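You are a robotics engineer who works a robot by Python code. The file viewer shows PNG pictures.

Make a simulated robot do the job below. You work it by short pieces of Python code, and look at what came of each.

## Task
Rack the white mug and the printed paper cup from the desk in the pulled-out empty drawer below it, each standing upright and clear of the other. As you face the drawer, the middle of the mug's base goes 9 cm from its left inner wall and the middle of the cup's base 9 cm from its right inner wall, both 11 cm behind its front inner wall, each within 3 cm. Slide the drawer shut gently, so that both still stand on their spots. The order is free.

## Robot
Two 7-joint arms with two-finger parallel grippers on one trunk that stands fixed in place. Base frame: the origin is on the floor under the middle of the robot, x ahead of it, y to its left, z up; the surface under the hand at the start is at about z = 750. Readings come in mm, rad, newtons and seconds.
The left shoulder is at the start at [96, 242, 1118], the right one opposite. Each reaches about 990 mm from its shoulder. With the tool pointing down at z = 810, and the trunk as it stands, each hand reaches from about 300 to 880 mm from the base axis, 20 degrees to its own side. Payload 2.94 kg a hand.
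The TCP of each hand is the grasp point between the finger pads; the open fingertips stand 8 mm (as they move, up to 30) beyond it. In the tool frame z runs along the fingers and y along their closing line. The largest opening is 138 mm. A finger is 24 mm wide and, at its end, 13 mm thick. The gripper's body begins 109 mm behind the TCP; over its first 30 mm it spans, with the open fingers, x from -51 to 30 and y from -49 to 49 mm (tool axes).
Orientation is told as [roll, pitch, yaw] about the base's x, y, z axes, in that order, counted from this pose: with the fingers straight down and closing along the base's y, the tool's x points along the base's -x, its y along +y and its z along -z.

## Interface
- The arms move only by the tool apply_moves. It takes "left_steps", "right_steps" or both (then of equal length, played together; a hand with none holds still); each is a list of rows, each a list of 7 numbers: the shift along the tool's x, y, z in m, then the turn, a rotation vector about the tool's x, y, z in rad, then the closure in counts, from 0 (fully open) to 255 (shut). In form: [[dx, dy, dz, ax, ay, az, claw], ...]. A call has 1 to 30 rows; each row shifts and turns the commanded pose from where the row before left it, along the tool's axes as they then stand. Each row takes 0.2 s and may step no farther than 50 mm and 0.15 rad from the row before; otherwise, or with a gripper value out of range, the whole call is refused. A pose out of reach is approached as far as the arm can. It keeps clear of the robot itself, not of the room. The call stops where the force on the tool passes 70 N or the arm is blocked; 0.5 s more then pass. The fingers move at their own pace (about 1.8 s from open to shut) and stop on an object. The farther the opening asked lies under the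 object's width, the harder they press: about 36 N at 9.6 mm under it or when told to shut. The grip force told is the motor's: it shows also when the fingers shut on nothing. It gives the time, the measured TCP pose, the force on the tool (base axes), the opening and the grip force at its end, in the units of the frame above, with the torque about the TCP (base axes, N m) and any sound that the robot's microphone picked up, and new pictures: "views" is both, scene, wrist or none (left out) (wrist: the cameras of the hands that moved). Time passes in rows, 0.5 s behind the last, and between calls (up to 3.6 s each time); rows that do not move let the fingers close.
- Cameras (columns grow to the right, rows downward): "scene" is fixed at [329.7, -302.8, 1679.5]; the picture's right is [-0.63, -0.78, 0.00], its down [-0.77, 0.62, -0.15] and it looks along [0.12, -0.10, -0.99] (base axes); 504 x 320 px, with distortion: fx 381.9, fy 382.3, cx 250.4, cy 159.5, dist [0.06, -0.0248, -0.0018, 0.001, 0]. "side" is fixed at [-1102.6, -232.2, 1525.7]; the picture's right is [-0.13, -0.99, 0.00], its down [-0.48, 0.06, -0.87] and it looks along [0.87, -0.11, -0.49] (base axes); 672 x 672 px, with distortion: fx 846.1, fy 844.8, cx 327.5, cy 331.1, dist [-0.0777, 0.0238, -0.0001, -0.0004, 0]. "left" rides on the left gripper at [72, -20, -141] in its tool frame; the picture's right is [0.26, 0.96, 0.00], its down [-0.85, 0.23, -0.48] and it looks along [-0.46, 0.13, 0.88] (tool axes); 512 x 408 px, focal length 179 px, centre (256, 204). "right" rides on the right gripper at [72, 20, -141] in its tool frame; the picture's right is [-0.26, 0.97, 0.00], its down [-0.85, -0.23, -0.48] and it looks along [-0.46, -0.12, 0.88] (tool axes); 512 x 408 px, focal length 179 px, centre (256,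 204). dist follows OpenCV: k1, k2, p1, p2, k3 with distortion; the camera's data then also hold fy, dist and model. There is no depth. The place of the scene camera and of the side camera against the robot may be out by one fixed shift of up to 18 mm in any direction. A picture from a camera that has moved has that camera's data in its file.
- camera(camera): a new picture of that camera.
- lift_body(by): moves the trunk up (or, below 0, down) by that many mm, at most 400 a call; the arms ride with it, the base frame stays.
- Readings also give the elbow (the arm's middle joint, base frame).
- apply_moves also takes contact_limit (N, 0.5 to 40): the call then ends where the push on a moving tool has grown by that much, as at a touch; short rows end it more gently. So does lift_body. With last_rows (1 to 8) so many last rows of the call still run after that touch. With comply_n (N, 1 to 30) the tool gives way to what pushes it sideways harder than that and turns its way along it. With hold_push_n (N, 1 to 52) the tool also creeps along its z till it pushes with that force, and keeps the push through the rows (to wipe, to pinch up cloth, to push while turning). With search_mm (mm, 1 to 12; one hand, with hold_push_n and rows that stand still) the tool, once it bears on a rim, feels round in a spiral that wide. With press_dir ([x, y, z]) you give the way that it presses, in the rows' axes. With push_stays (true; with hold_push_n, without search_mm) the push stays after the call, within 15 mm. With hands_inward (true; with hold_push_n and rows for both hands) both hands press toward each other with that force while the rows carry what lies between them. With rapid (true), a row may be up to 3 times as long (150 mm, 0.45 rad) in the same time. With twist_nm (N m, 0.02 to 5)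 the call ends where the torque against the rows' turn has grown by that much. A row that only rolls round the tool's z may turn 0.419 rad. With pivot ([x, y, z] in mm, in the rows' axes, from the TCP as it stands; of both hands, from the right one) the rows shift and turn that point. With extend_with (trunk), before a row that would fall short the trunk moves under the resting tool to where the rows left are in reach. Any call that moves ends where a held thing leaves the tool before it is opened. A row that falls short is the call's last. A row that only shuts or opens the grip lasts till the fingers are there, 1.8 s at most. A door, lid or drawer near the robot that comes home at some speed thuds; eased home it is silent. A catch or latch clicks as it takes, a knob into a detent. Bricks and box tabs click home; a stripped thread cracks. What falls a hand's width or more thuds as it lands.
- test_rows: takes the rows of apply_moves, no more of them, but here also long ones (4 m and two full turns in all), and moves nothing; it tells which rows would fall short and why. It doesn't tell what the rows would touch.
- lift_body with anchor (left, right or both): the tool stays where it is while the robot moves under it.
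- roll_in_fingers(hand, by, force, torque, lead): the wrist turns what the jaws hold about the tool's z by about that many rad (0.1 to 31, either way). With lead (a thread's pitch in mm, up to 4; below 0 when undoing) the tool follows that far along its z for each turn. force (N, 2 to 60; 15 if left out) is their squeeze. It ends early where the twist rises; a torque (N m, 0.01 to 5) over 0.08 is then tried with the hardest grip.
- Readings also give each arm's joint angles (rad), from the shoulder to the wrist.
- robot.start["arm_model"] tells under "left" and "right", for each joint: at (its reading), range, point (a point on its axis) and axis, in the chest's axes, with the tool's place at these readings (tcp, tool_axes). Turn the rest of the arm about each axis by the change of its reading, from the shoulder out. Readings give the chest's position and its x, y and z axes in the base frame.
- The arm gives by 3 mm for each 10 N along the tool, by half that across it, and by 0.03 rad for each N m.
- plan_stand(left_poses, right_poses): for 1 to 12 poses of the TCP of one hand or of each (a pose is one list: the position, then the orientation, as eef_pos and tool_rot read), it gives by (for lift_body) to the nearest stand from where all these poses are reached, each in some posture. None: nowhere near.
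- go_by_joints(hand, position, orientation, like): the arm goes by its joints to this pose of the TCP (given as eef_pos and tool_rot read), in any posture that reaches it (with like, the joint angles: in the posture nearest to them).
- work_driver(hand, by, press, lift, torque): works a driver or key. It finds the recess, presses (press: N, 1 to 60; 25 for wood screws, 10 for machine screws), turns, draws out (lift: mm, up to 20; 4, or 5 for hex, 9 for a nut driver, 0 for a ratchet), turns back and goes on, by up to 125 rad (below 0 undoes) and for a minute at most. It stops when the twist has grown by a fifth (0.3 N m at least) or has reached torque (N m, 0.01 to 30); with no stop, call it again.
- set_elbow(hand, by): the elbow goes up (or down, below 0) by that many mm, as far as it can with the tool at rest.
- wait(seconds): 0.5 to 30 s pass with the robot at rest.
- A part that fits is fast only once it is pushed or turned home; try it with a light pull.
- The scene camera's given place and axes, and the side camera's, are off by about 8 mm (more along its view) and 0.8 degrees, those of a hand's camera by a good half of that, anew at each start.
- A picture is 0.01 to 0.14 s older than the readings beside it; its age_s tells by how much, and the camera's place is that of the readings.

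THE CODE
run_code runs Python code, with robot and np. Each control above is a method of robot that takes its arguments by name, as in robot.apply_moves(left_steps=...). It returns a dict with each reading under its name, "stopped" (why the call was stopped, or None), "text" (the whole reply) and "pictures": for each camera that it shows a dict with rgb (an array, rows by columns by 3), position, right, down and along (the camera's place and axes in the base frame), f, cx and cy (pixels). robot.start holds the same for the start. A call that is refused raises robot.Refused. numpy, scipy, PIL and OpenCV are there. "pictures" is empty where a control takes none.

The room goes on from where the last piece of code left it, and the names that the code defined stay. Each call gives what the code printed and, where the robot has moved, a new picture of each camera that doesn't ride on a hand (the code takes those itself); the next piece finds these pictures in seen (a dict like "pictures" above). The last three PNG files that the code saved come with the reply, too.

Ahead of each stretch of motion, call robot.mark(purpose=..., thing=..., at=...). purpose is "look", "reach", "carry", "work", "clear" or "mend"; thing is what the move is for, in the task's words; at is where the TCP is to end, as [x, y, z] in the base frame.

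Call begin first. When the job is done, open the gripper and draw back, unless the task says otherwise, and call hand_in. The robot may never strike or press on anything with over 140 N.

Request:
begin()

```text
The code runs in /workdir/runs/start0.
time_s: 0.0
left_eef_pos: [553.0, -26.2, 1002.5]
left_tool_rot: [0.0, 0.0, -0.002]
left_wrist_force: [0.2, 0.4, -0.9]
left_ft_torque: [0.02, 0.0, -0.02]
left_finger_gap: 138.0
left_finger_force: 0.0
left_joint angles: [1.593, 0.52, -0.815, 1.817, 1.625, -2.009, 1.613]
left_elbow: [469.1, 289.9, 1110.3]
right_eef_pos: [269.5, -787.4, 1058.4]
right_tool_rot: [0.0, -0.001, 0.001]
right_wrist_force: [0.4, -0.2, 0.4]
right_ft_torque: [0.01, 0.02, -0.02]
right_finger_gap: 138.1
right_finger_force: 0.1
right_joint angles: [1.07, 2.346, -1.147, 1.531, 2.124, -1.557, -0.452]
right_elbow: [-1.3, -551.4, 1305.5]
trunk travel left (down, up): [-274.0, 461.0]
chest position: [52.1, -1.6, 1103.1]
chest axes: [[0.9896, 0.0003, -0.1439], [-0.0002, 1.0, 0.0004], [0.1439, -0.0004, 0.9896]]
at 0 s; pictures: scene, side
```

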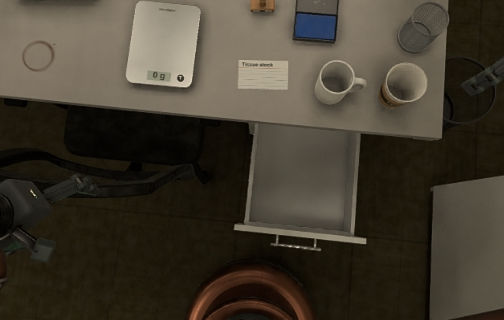

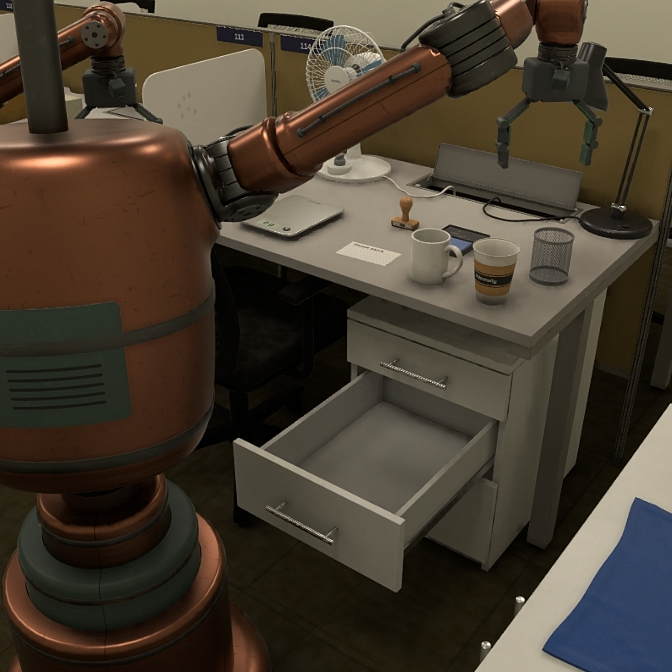

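```python
from PIL import Image
import cv2, json
print(robot.start.keys())
P={}
for c in ['scene','side','left','right']:
    r=robot.camera(camera=c)
    p=r['pictures'][c]; P[c]=p
    print(c,{k:v for k,v in p.items() if k!='rgb'})
def save(a,name,s=1,box=None):
    im=Image.fromarray(np.asarray(a).astype(np.uint8))
    if box: im=im.crop(box)
    im=im.resize((int(im.width*s),int(im.height*s)),Image.BICUBIC)
    im.save(name)
save(P['scene']['rgb'],'a.png',3)
save(P['left']['rgb'],'b.png',2)
save(P['right']['rgb'],'c.png',2)
print(robot.start['arm_model'])
```

```text
dict_keys(['stopped', 'text', 'time_s', 'left_eef_pos', 'left_tool_rot', 'left_wrist_force', 'left_ft_torque', 'left_finger_gap', 'left_finger_force', 'left_joint angles', 'left_elbow', 'right_eef_pos', 'right_tool_rot', 'right_wrist_force', 'right_ft_torque', 'right_finger_gap', 'right_finger_force', 'right_joint angles', 'right_elbow', 'trunk travel left (down, up)', 'chest position', 'chest axes', 'pictures', 'arm_model'])
scene {'position': array([ 329.7, -302.8, 1679.5]), 'right': array([-0.6272, -0.7788,  0.    ]), 'down': array([-0.7694,  0.6197, -0.1549]), 'along': array([ 0.1206, -0.0972, -0.9879]), 'f': 381.9, 'cx': 250.4, 'cy': 159.5, 'fy': 382.3, 'dist': array([ 0.06  , -0.0248, -0.0018,  0.001 ,  0.    ]), 'model': 'radial', 'age_s': 0.029}
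side {'position': array([-1102.6,  -232.2,  1525.7]), 'right': array([-0.1297, -0.9915,  0.    ]), 'down': array([-0.4819,  0.0631, -0.8739]), 'along': array([ 0.8666, -0.1134, -0.486 ]), 'f': 846.1, 'cx': 327.5, 'cy': 331.1, 'fy': 844.8, 'dist': array([-0.0777,  0.0238, -0.0001, -0.0004,  0.    ]), 'model': 'radial', 'age_s': 0.045}
left {'position': array([ 480.9,  -47.6, 1143.3]), 'right': array([-2.611e-01,  9.654e-01,  5.000e-04]), 'down': array([0.849 , 0.2294, 0.4761]), 'along': array([ 0.4595,  0.1247, -0.8795]), 'f': 179.1, 'cx': 256.0, 'cy': 204.0, 'age_s': 0.047}
right {'position': array([ 195.4, -766. , 1198. ]), 'right': array([2.612e-01, 9.653e-01, 9.000e-04]), 'down': array([ 0.8493, -0.2303,  0.4751]), 'along': array([ 0.4588, -0.1234, -0.8799]), 'f': 179.1, 'cx': 256.0, 'cy': 204.0, 'age_s': 0.04}
{'left': {'at': [1.59349, 0.51941, -0.81489, 1.81654, 1.62508, -2.00905, 1.61321], 'range': [[-1.15192, 2.96706], [-0.40143, 2.56563], [-2.56563, 2.56563], [0.03491, 2.51327], [-2.86234, 2.86234], [-2.00713, 2.00713], [-3.00197, 3.00197]], 'point': [[19.7, 175.4, 0.0], [41.5, 242.8, 21.4], [151.1, 265.4, 31.0], [411.3, 290.2, 67.7], [431.5, 189.6, 119.6], [473.0, -25.7, 226.5], [480.9, -25.8, 172.1]], 'axis': [[0.0, -0.9555, -0.2951], [-0.0229, -0.295, 0.9552], [-0.9757, -0.2015, -0.0857], [0.166, -0.4259, -0.8894], [0.0989, 0.9046, -0.4147], [-0.9887, 0.0422, -0.1438], [-0.1439, 0.0004, 0.9896]], 'slides': [False, False, False, False, False, False, False], 'tcp': [510.0, -25.8, -27.8], 'tool_axes': [[-0.9896, -0.0002, -0.1439], [-0.0002, 1.0, -0.0004], [0.1439, -0.0004, -0.9896]]}, 'right': {'at': [1.07024, 2.34537, -1.14651, 1.53135, 2.12459, -1.55631, -0.45221], 'range': [[-1.15192, 2.96706], [-0.40143, 2.56563], [-2.56563, 2.56563], [0.03491, 2.51327], [-2.86234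, 2.86234], [-2.00713, 2.00713], [-3.00197, 3.00197]], 'point': [[19.6, -174.5, 0.2], [38.8, -245.0, 11.1], [-6.2, -333.2, 64.2], [-82.6, -551.7, 191.1], [2.3, -624.3, 218.7], [183.6, -785.9, 241.8], [191.5, -785.9, 187.3]], 'axis': [[-0.0001, -0.9552, 0.2959], [-0.4797, -0.2596, -0.8382], [-0.401, -0.7847, 0.4726], [0.1158, 0.4683, 0.8759], [0.8921, -0.4367, 0.1155], [-0.4323, -0.8996, -0.0622], [0.144, -0.0007, -0.9896]], 'slides': [False, False, False, False, False, False, False], 'tcp': [220.6, -786.1, -12.6], 'tool_axes': [[-0.9896, -0.0002, -0.144], [-0.0001, 1.0, -0.0008], [0.144, -0.0007, -0.9896]]}}
at 0 s; pictures: a.png, b.png, c.png
```

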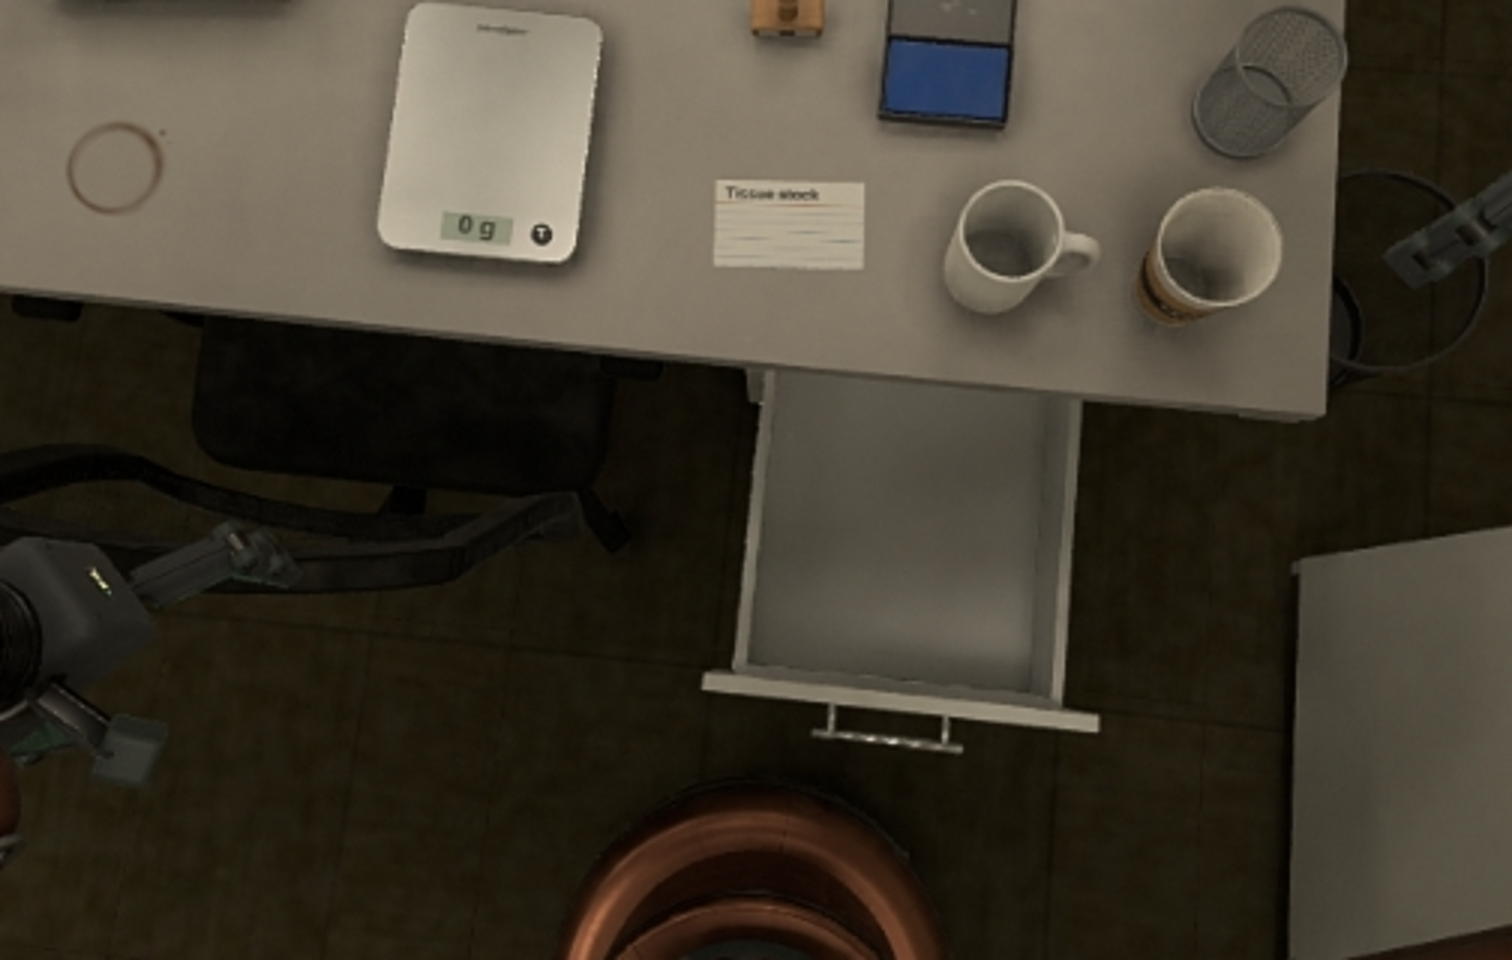

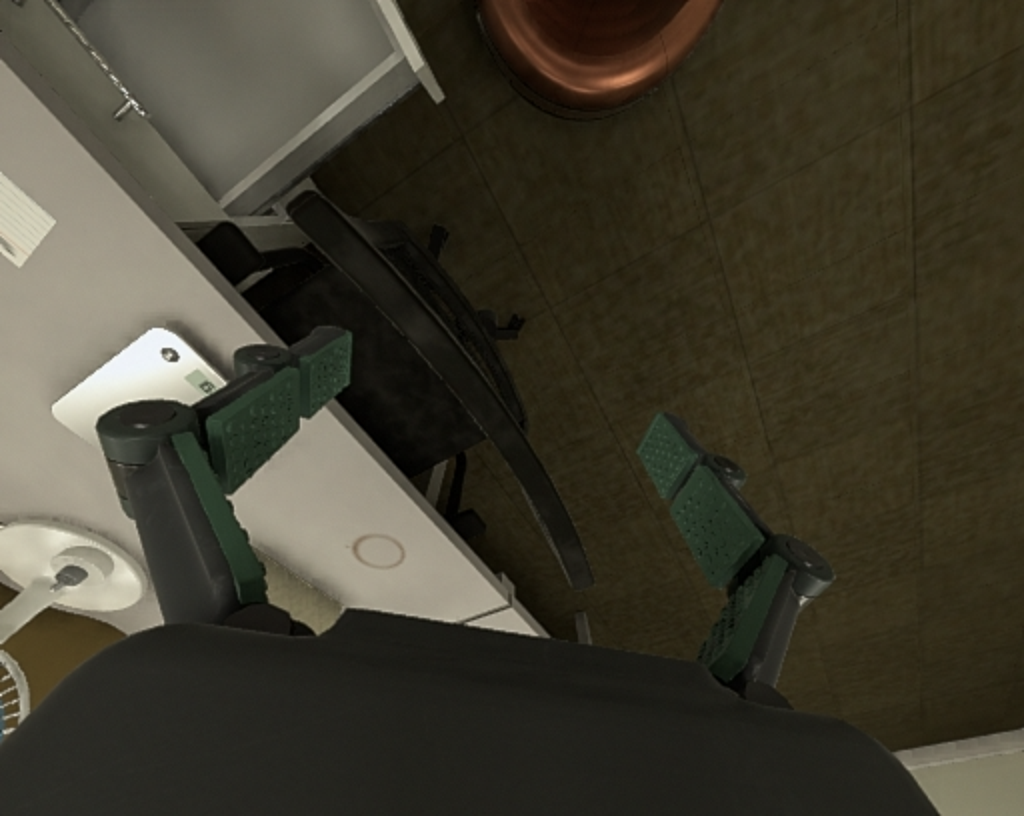

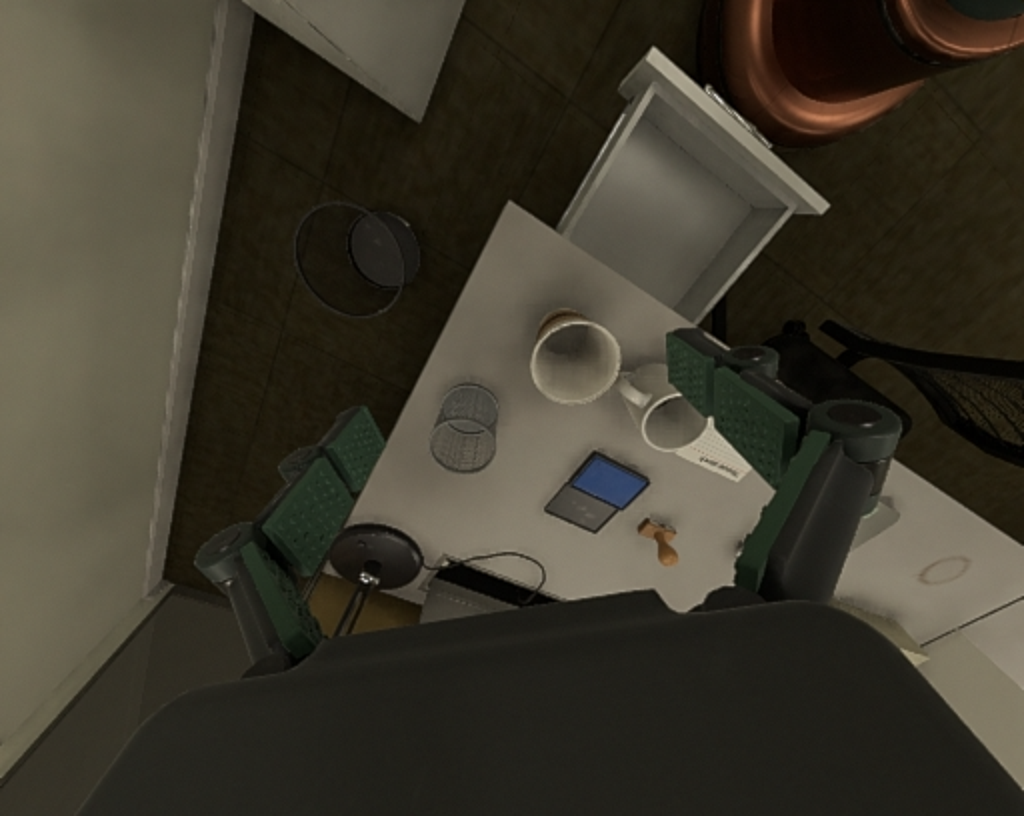

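```python
from PIL import ImageDraw
def crop(p,name,box,s,gamma=0.8,grid=20,pts=None):
    a=(255*(np.asarray(p['rgb'])/255.)**gamma).astype(np.uint8)
    im=Image.fromarray(a).crop(box); im=im.resize((int(im.width*s),int(im.height*s)),Image.BICUBIC)
    d=ImageDraw.Draw(im)
    if grid:
        for x in range((box[0]//grid+1)*grid,box[2],grid):
            X=(x+.5-box[0])*s; d.line([X,0,X,8],fill=(255,255,0)); d.text((X+2,8),str(x),fill=(255,255,0))
        for y in range((box[1]//grid+1)*grid,box[3],grid):
            Y=(y+.5-box[1])*s; d.line([0,Y,8,Y],fill=(255,255,0)); d.text((10,Y-4),str(y),fill=(255,255,0))
    if pts is not None:
        for q in pts:
            X=(q[0]+.5-box[0])*s;Y=(q[1]+.5-box[1])*s
            d.ellipse([X-1.2,Y-1.2,X+1.2,Y+1.2],fill=(255,0,0))
    im.save(name)
crop(P['side'],'a.png',(220,330,530,610),4)
crop(P['side'],'b.png',(380,200,600,370),6)
crop(P['right'],'c.png',(240,10,430,250),5)
```

```text
at 0 s; pictures: a.png, b.png, c.png
```

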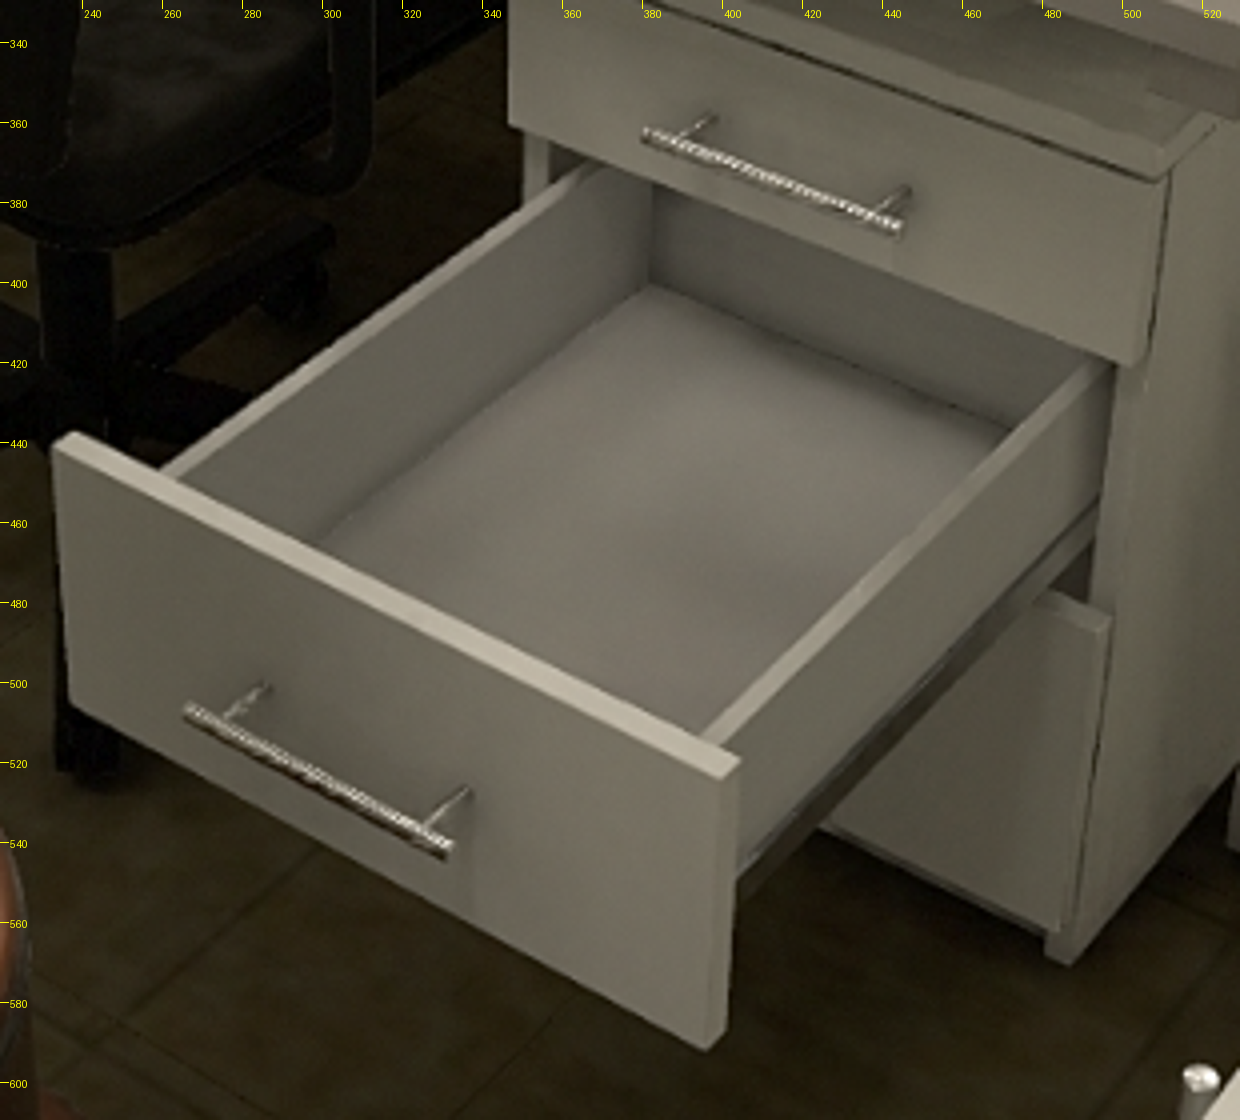

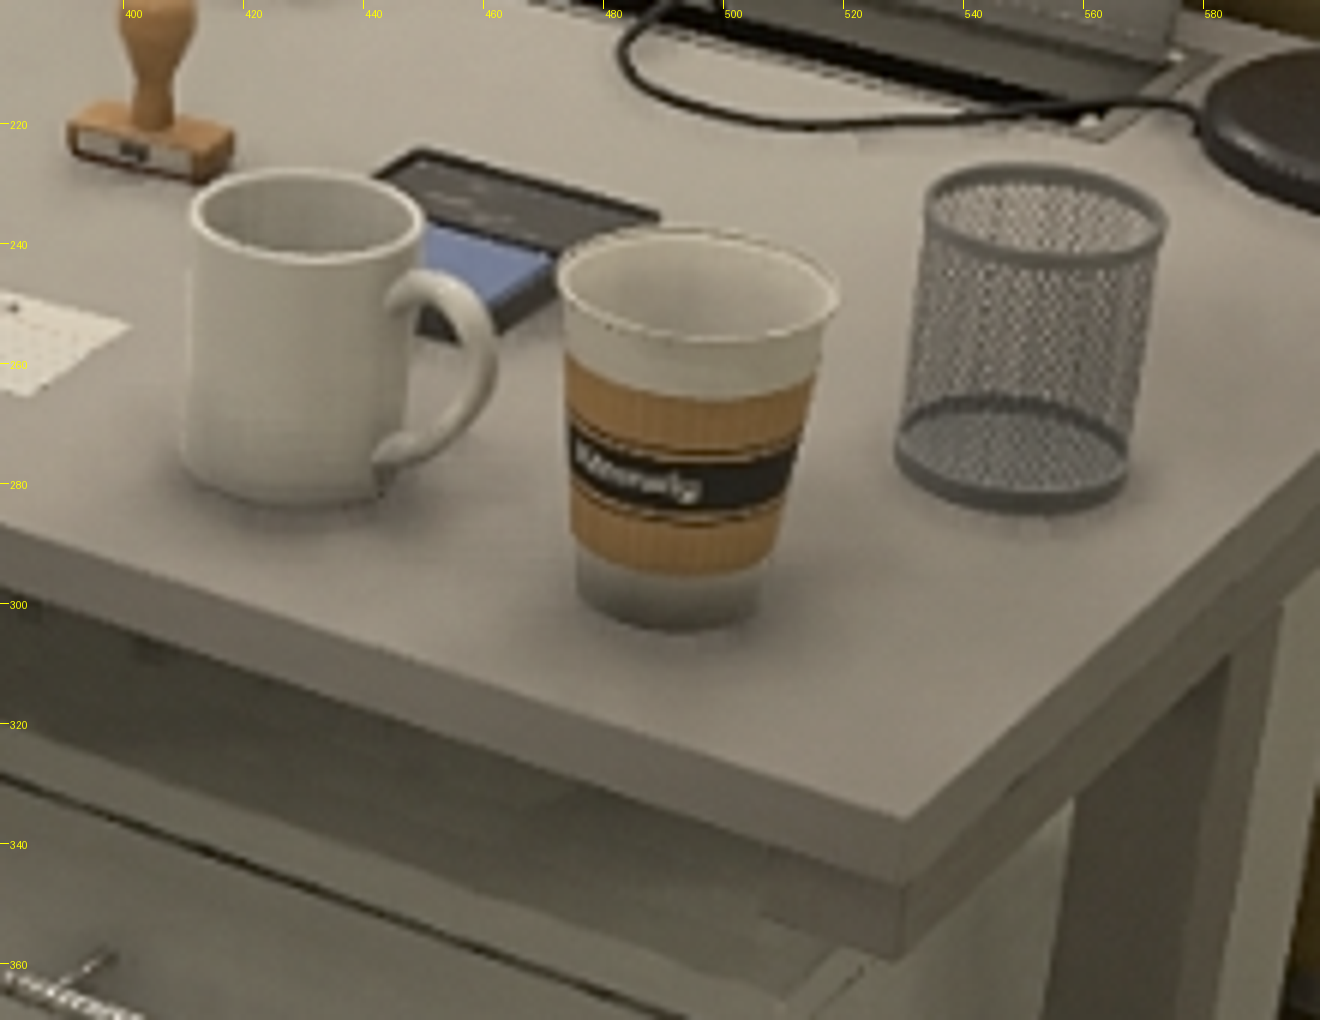

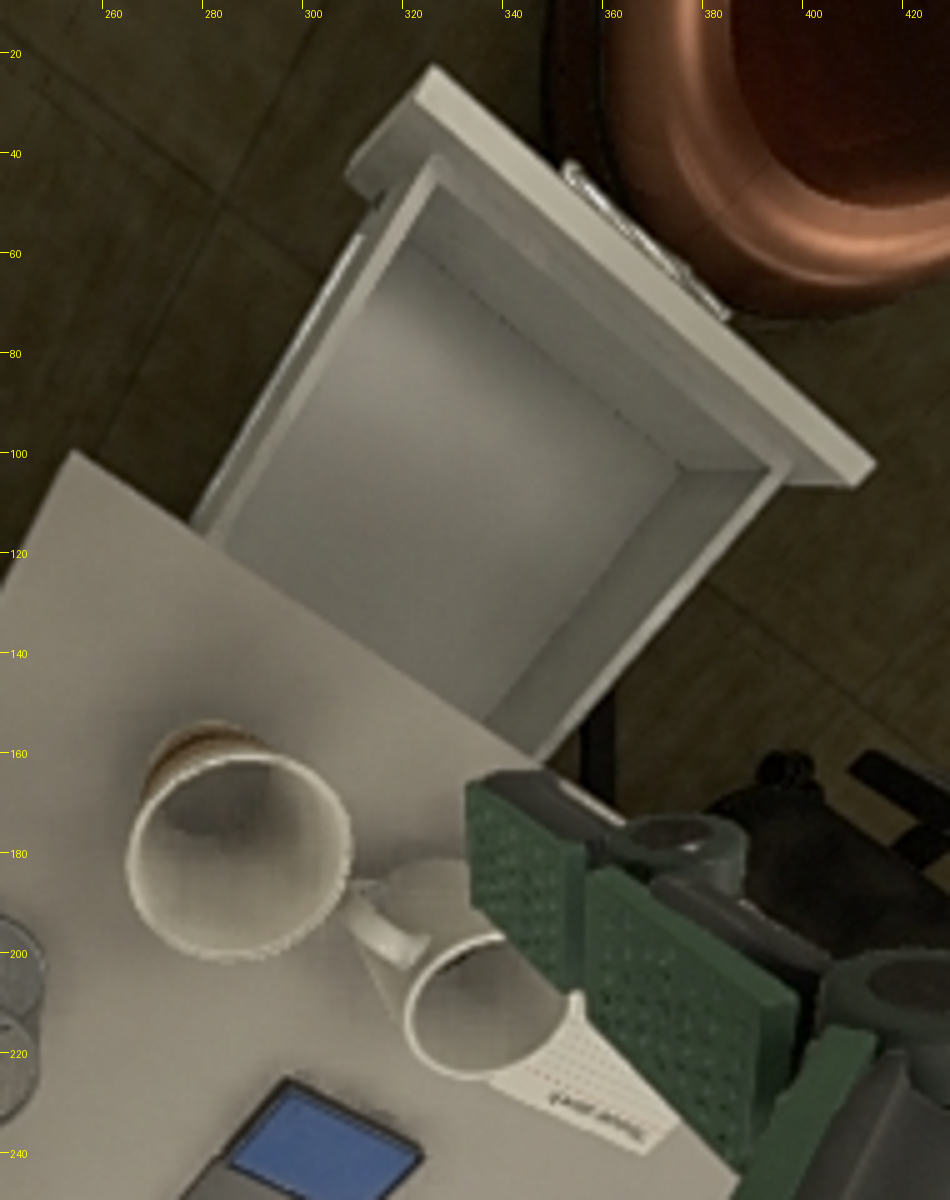

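```python
crop(P['scene'],'a.png',(225,110,385,260),7)
crop(P['scene'],'b.png',(225,0,460,150),6)
crop(P['left'],'c.png',(0,0,240,190),5)
```

```text
at 0 s; pictures: a.png, b.png, c.png
```

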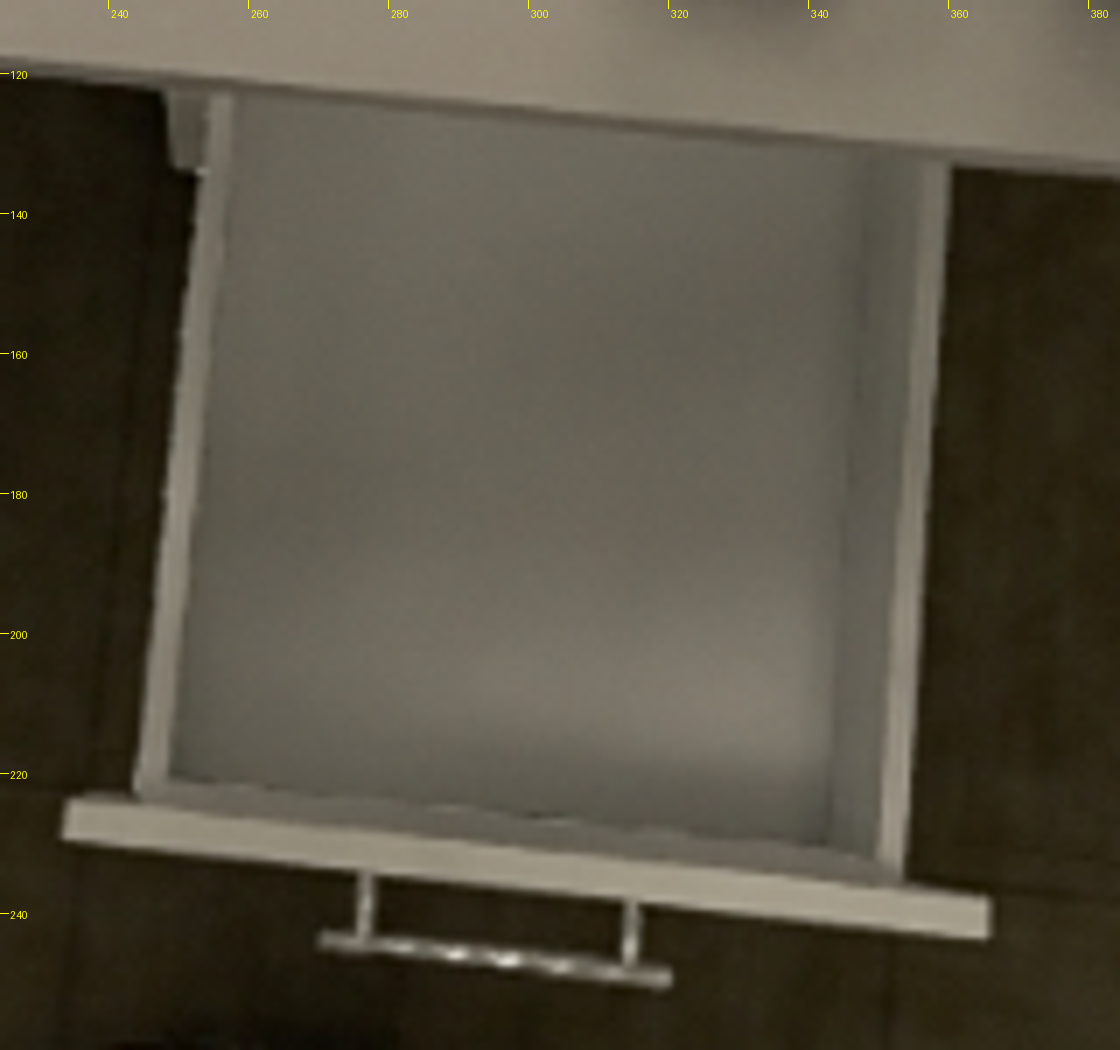

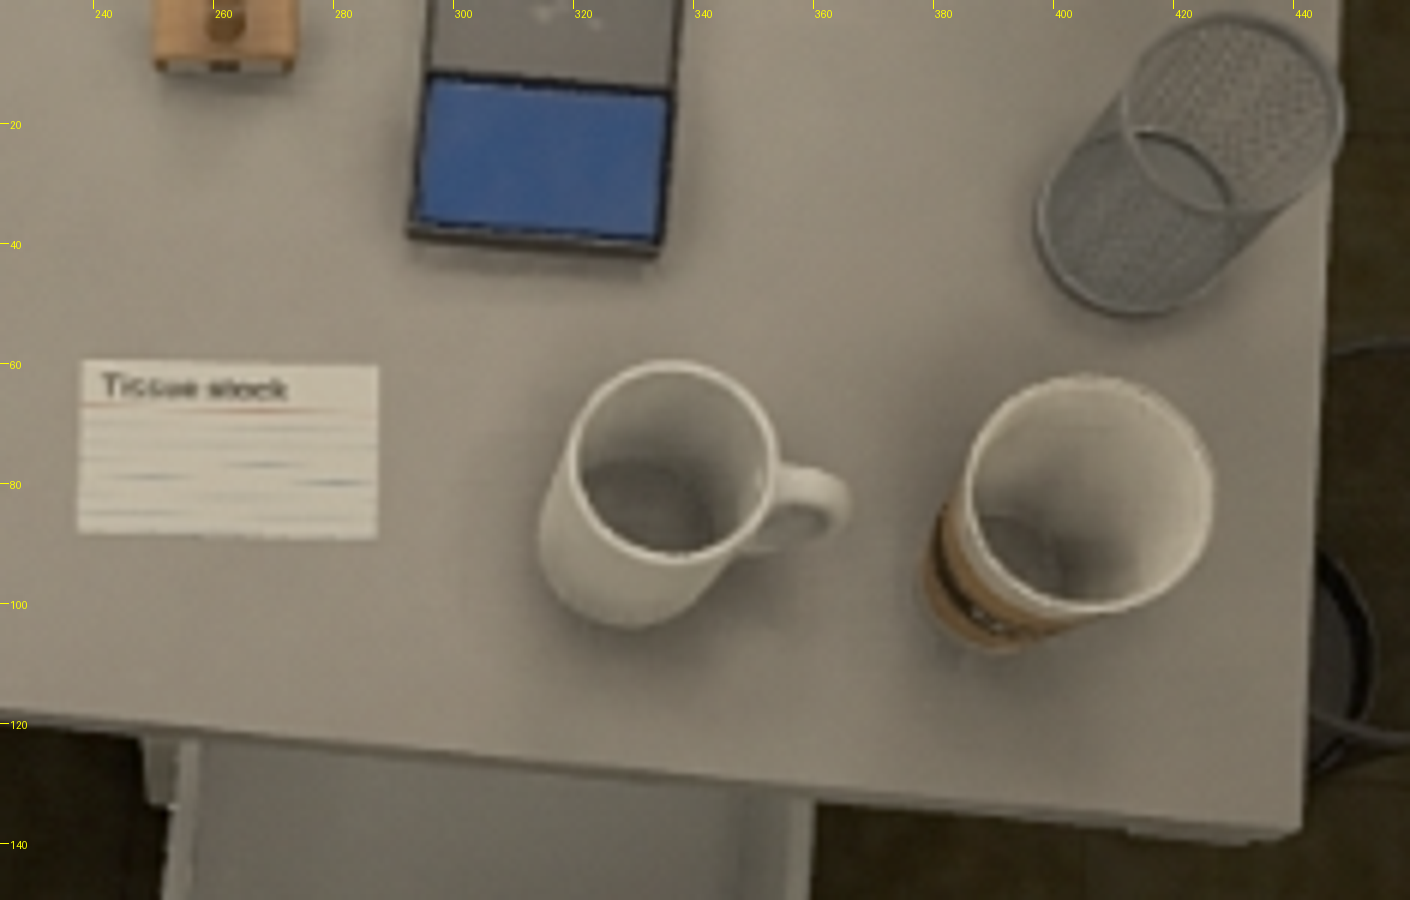

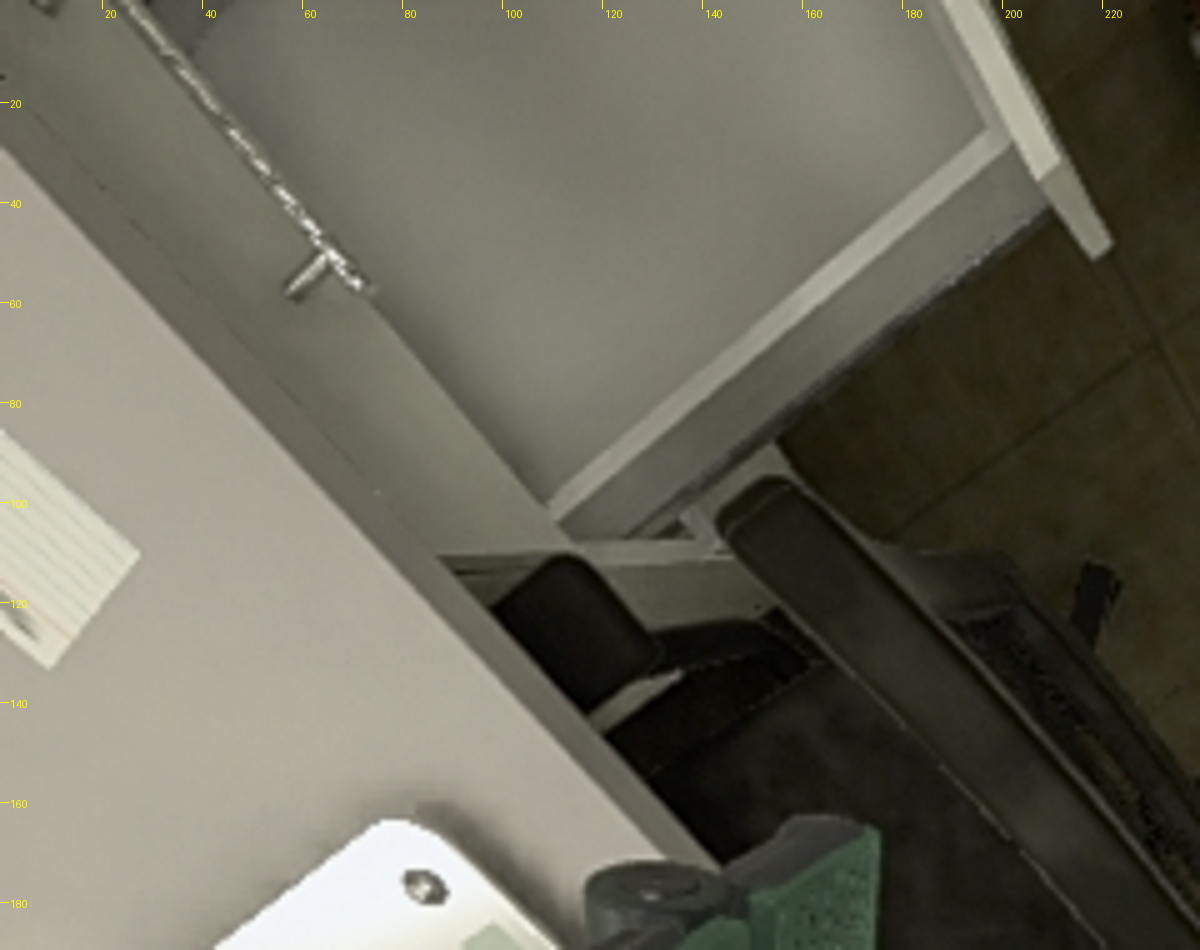

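```python
from scipy.spatial.transform import Rotation as Rot
from scipy.optimize import least_squares
np.set_printoptions(precision=3,suppress=True,linewidth=160)
def camR(p):
    R=np.array([p['right'],p['down'],p['along']],float); U,_,V=np.linalg.svd(R); return U@V
def proj(p,X,d=np.zeros(6)):
    R=Rot.from_rotvec(d[3:]).as_matrix()@camR(p)
    X=np.atleast_2d(X); q=(X-np.array(p['position'])-camR(p).T@d[:3])@R.T
    x=q[:,0]/q[:,2];y=q[:,1]/q[:,2]
    if 'dist' in p:
        k1,k2,p1,p2,k3=p['dist'];r2=x*x+y*y;k=1+k1*r2+k2*r2*r2+k3*r2**3
        x,y=x*k+2*p1*x*y+p2*(r2+2*x*x),y*k+p1*(r2+2*y*y)+2*p2*x*y
    return np.c_[p['f']*x+p['cx'],p.get('fy',p['f'])*y+p['cy']]
def ray(p,uv,d=np.zeros(6)):
    K=np.array([[p['f'],0,p['cx']],[0,p.get('fy',p['f']),p['cy']],[0,0,1]])
    n=cv2.undistortPoints(np.array([[uv]],float),K,np.array(p.get('dist',np.zeros(5)),float))[0,0]
    R=Rot.from_rotvec(d[3:]).as_matrix()@camR(p)
    v=R.T@np.r_[n,1]; return np.array(p['position'])+camR(p).T@d[:3],v/np.linalg.norm(v)
def onz(p,uv,z,d=np.zeros(6)):
    o,v=ray(p,uv,d); return o+v*(z-o[2])/v[2]
def tri(rs):
    A=0;b=0
    for o,v in rs:
        M=np.eye(3)-np.outer(v,v);A=A+M;b=b+M@o
    return np.linalg.solve(A,b)
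def cv(c,x0,y0,s): return lambda X,Y:(c,(X/s+x0-.5,Y/s+y0-.5))
sa=cv('scene',225,110,7);sb=cv('scene',225,0,6);da=cv('side',220,330,4);db=cv('side',380,200,6);ra=cv('right',240,10,5);la=cv('left',0,0,5)
OBS={'A':[sa(62,839),da(52,445),ra(877,464),la(1061,163)],
'B':[sa(68,798),da(75,431),ra(853,487),la(1036,181)],
'C':[sa(990,940),da(724,779),ra(433,64)],
'D':[sa(991,899),da(741,759),ra(416,98)],
'desk':[sb(1302,820),db(905,820),ra(74,450)],
'cFL':[sb(81,359),la(50,669),ra(643,1154)],
'cNL':[sb(78,532),la(141,553)],
'cFR':[sb(379,367),db(131,326)],
'cNR':[sb(378,539),db(24,396)],
'hL':[sa(318,939),da(186,709),ra(729,318)],
'hR':[sa(672,979),da(450,852),ra(566,166)],
'BLF':[da(70,703),la(1113,243)],
'BRB':[da(724,1032),ra(346,175)],
'iL':[sb(417,222),ra(417,1158)],
'iR':[sb(657,232),ra(292,1090)],
'wL':[sa(168,778),ra(772,467),la(986,128)],
'wR':[sa(880,858),ra(440,183)],
'mug':[sb(674,461),db(307,217),ra(490,1005)],
'cup':[sb(1089,494),db(698,284),ra(240,856)],
}
names=list(OBS);cams=['scene','side','left','right']
X0=np.array([tri([ray(P[c],uv) for c,uv in OBS[n]]) for n in names])
def res(x):
    D={c:x[6*i:6*i+6] for i,c in enumerate(cams)};X=x[24:].reshape(-1,3);r=[]
    for n,Xi in zip(names,X):
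        for c,uv in OBS[n]: r+=list((proj(P[c],Xi,D[c])[0]-uv)/0.5)
    for c in cams:
        s=(10,0.012) if c in('scene','side') else (3,0.006)
        r+=list(D[c][:3]/s[0])+list(D[c][3:]/s[1])
    zs=[X[names.index(n)][2] for n in['desk','cFL','cNL','cFR','cNR']]; r+=list((zs-np.mean(zs))/0.7)
    zs=[X[names.index(n)][2] for n in'ABCD']; r+=list((zs-np.mean(zs))/0.5)
    for a,b in(('hL','hR'),('wL','wR'),('BLF','BRB'),('iL','iR')): r.append((X[names.index(a)][2]-X[names.index(b)][2])/0.5)
    r+=list((X[names.index('A')]-X[names.index('BLF')])[:2]/0.5)+list((X[names.index('D')]-X[names.index('BRB')])[:2]/0.5)
    return np.array(r)
s=least_squares(res,np.r_[np.zeros(24),X0.ravel()],x_scale='jac',loss='soft_l1')
DC={c:s.x[6*i:6*i+6] for i,c in enumerate(cams)};X=dict(zip(names,s.x[24:].reshape(-1,3)))
print(DC)
for n,x0 in zip(names,X0): print(n,x0.round(1),X[n].round(1),[(c,(proj(P[c],X[n],DC[c])[0]-uv).round(1).tolist()) for c,uv in OBS[n]])
```

```text
{'scene': array([ 2.77 , -0.108, -8.659,  0.015,  0.016, -0.012]), 'side': array([-7.362,  2.364, 12.914,  0.005, -0.001, -0.002]), 'left': array([ 0.487, -0.779,  2.044,  0.007, -0.001, -0.   ]), 'right': array([-0.94 ,  0.736, -1.969,  0.017, -0.001,  0.007])}
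A [ 333.8 -225.2  471.3] [ 336.8 -215.   458.9] [('scene', [0.2, -0.0]), ('side', [-0.2, 0.1]), ('right', [-0.0, -0.1]), ('left', [0.1, -0.2])]
B [ 345.4 -238.1  470.2] [ 348.8 -228.   458.7] [('scene', [0.1, 0.2]), ('side', [0.1, -0.2]), ('right', [0.3, 0.0]), ('left', [-0.0, 0.0])]
C [  42.9 -519.1  477.7] [  42.3 -508.7  458.9] [('scene', [0.2, -0.5]), ('side', [-0.2, 0.2]), ('right', [0.0, 0.0])]
D [  55.5 -530.3  477.6] [  54.5 -519.4  458.9] [('scene', [0.0, 0.0]), ('side', [-0.0, 0.2]), ('right', [0.1, -0.3])]
desk [ 187.9 -775.1  768.8] [ 186.9 -769.5  753. ] [('scene', [-0.2, 0.6]), ('side', [0.2, -0.4]), ('right', [-0.1, 0.0])]
cFL [ 657.2 -523.3  752.1] [ 659.4 -515.4  753.2] [('scene', [0.3, -0.1]), ('left', [0.0, 0.1]), ('right', [0.2, -0.1])]
cNL [ 606.5 -484.9  740.9] [ 602.3 -465.9  753.2] [('scene', [-0.2, -0.2]), ('left', [0.1, -0.2])]
cFR [ 577.2 -619.1  768.1] [ 575.6 -609.9  753.1] [('scene', [0.1, -0.0]), ('side', [-0.1, -0.0])]
cNR [ 520.1 -569.7  769. ] [ 518.9 -560.   753.4] [('scene', [-0.5, 0.1]), ('side', [0.3, 0.3])]
hL [ 219.3 -288.1  392. ] [ 222.6 -273.7  372.8] [('scene', [0.1, 0.2]), ('side', [0.0, -0.2]), ('right', [-0.0, -0.0])]
hR [ 101.  -405.   393.3] [ 102.2 -391.9  372.9] [('scene', [-0.2, 0.2]), ('side', [0.1, 0.1]), ('right', [0.0, 0.2])]
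BLF [ 331.3 -218.3  300.1] [ 336.7 -215.   284.3] [('side', [0.0, -0.0]), ('left', [-0.2, 0.7])]
BRB [  43.2 -520.1  308.8] [  54.3 -519.3  284.3] [('side', [-0.0, -0.2]), ('right', [-0.3, 0.4])]
iL [ 608.5 -666.7  768.5] [ 611.1 -659.1  767.1] [('scene', [0.1, -0.5]), ('right', [0.4, -0.4])]
iR [ 537.8 -736.1  772.6] [ 541.3 -730.3  767.1] [('scene', [-0.1, 0.6]), ('right', [-0.5, 0.5])]
wL [ 322.7 -278.9  438.7] [ 326.9 -267.4  428.2] [('scene', [0.0, 0.3]), ('right', [-0.0, 0.5]), ('left', [-0.0, -0.1])]
wR [ 102.8 -515.   494.1] [  94.4 -497.9  428.2] [('scene', [-0.3, -0.3]), ('right', [-0.2, -0.4])]
mug [ 446.6 -646.6  860.1] [ 450.9 -640.4  847. ] [('scene', [0.0, -0.1]), ('side', [-0.0, -0.0]), ('right', [0.0, -0.1])]
cup [ 339.4 -745.5  878.4] [ 341.7 -740.7  864. ] [('scene', [0.3, -0.2]), ('side', [-0.3, 0.1]), ('right', [0.0, 0.0])]
at 0 s; pictures: none, as the robot has not moved
```

```python
L=(X['A']+X['B']-X['C']-X['D']);L[2]=0;L/=np.linalg.norm(L);N=np.array([L[1],-L[0],0]);Z=np.array([0,0,1.])
O=(X['B']+X['D'])/2;O[2]=0
def dr(p): return np.array([(p-O)@N,(p-O)@L,p[2]])
def W(n,l,z): return O+n*N+l*L+z*Z
print(L,N,O)
for n in names: print(n,dr(X[n]).round(1))
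def onplane(ob,nrm,p0):
    c,uv=ob;o,v=ray(P[c],uv,DC[c]);return o+v*((p0-o)@nrm)/(v@nrm)
print('floor FL',dr(onplane(ra(684,468),L,X['wL'])),dr(onplane(ra(684,468),N,X['wL'])))
print('floor L',dr(onplane(ra(484,720),L,X['wL'])))
print('floor BL',dr(onplane(da(650,283),L,X['wL'])),dr(onplane(da(330,527),L,X['wL'])))
print('floor R',dr(onplane(sa(832,840),L,X['wR'])),dr(onplane(sa(866,160),L,X['wR'])))
print('floor F',dr(onplane(ra(503,320),N,X['wR'])))
for ob in [sa(232,97),sa(211,95),sa(924,160),sa(951,165),da(605,165),da(1090,362),ra(222,548),la(548,508)]: print('wall top',dr(onplane(ob,Z,X['wL'])))
print('upper drawer LL',dr(onplane(da(509,124),L,X['A'])),'LR',dr(onplane(da(1131,367),L,X['C'])),'UR',dr(onplane(da(1153,182),L,X['C'])), 'lower UR',dr(onplane(da(1095,631),L,X['C'])))
print('upper handle',dr(onplane(da(643,134),L,X['hL'])),dr(onplane(da(901,229),L,X['hR'])))
print('desk edge',dr(onplane(sb(10,708),Z,X['desk'])))
def circ(c,r,n=40): t=np.linspace(0,2*np.pi,n,endpoint=False);return c+np.c_[r*np.cos(t),r*np.sin(t),0*t]
for nm,obs in (('mug',[sb(569,461),sb(779,461),sb(674,359),sb(674,563),db(190,215),db(425,219),ra(404,1015),ra(470,1079)]),('cup',[sb(964,494),sb(1215,494),sb(1089,374),sb(1089,614),db(556,275),db(840,293),ra(126,862),ra(354,850),ra(245,750),ra(232,962)])):
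    print(nm,[round(float(np.linalg.norm(onplane(o,Z,X[nm])-X[nm])),1) for o in obs])
m=X['mug'];c=X['cup']
pts=np.r_[circ(m,37),circ(m-[0,0,94],37),circ(c,43),circ(c-[0,0,111],29)]
crop(P['side'],'a.png',(380,200,600,370),6,pts=proj(P['side'],pts,DC['side']))
crop(P['scene'],'b.png',(290,40,460,150),7,pts=proj(P['scene'],pts,DC['scene']))
print('mug handle', tri([ray(P[c],uv,DC[c]) for c,uv in [sb(812,482),db(432,283),ra(388,938)]])-m)
```

```text
[0.709 0.705 0.   ] [ 0.705 -0.709  0.   ] [ 201.635 -373.717    0.   ]
A [-17.3 207.8 458.9]
B [  0.4 207.1 458.7]
C [ -16.6 -208.1  458.9]
D [  -0.4 -207.1  458.9]
desk [ 270.3 -289.4  753. ]
cFL [423.1 224.8 753.2]
cNL [347.8 219.2 753.2]
cFR [431.2  98.8 753.1]
cNR [355.8  93.8 753.4]
hL [-56.2  85.4 372.8]
hR [-57.1 -83.3 372.9]
BLF [-17.4 207.7 284.3]
BRB [  -0.5 -207.1  284.3]
iL [491.   89.3 767.1]
iR [492.4 -10.4 767.1]
wL [ 12.9 163.8 428.2]
wR [  12.5 -163.7  428.2]
mug [364.9 -11.2 847. ]
cup [ 359.  -159.3  864. ]
floor FL [ 11.589 163.751 313.281] [ 12.88  161.558 317.644]
floor L [260.482 163.751 315.444]
floor BL [474.508 163.751 314.956] [154.012 163.751 320.031]
floor R [  15.891 -163.659  333.634] [ 365.838 -163.659  307.173]
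floor F [ 12.508 -43.395 311.382]
wall top [339.077 166.226 428.159]
wall top [339.079 176.396 428.159]
wall top [ 339.773 -164.355  428.159]
wall top [ 338.547 -177.112  428.159]
wall top [422.804 165.539 428.159]
wall top [ 417.731 -166.52   428.159]
wall top [ 265.894 -161.745  428.159]
wall top [397.619 167.161 428.159]
upper drawer LL [381.632 207.791 461.52 ] LR [ 378.42  -208.134  465.004] UR [ 377.038 -208.134  582.826] lower UR [ 375.064 -208.134  285.491]
upper handle [342.07   85.368 519.514] [340.834 -83.336 523.205]
desk edge [268.987 239.112 752.973]
mug [39.4, 39.2, 39.9, 39.9, 39.4, 39.8, 39.1, 42.2]
cup [45.5, 44.3, 45.3, 45.6, 44.6, 45.5, 45.7, 45.4, 42.8, 48.4]
mug handle [-38.417 -37.359 -10.833]
at 0 s; pictures: a.png, b.png
```

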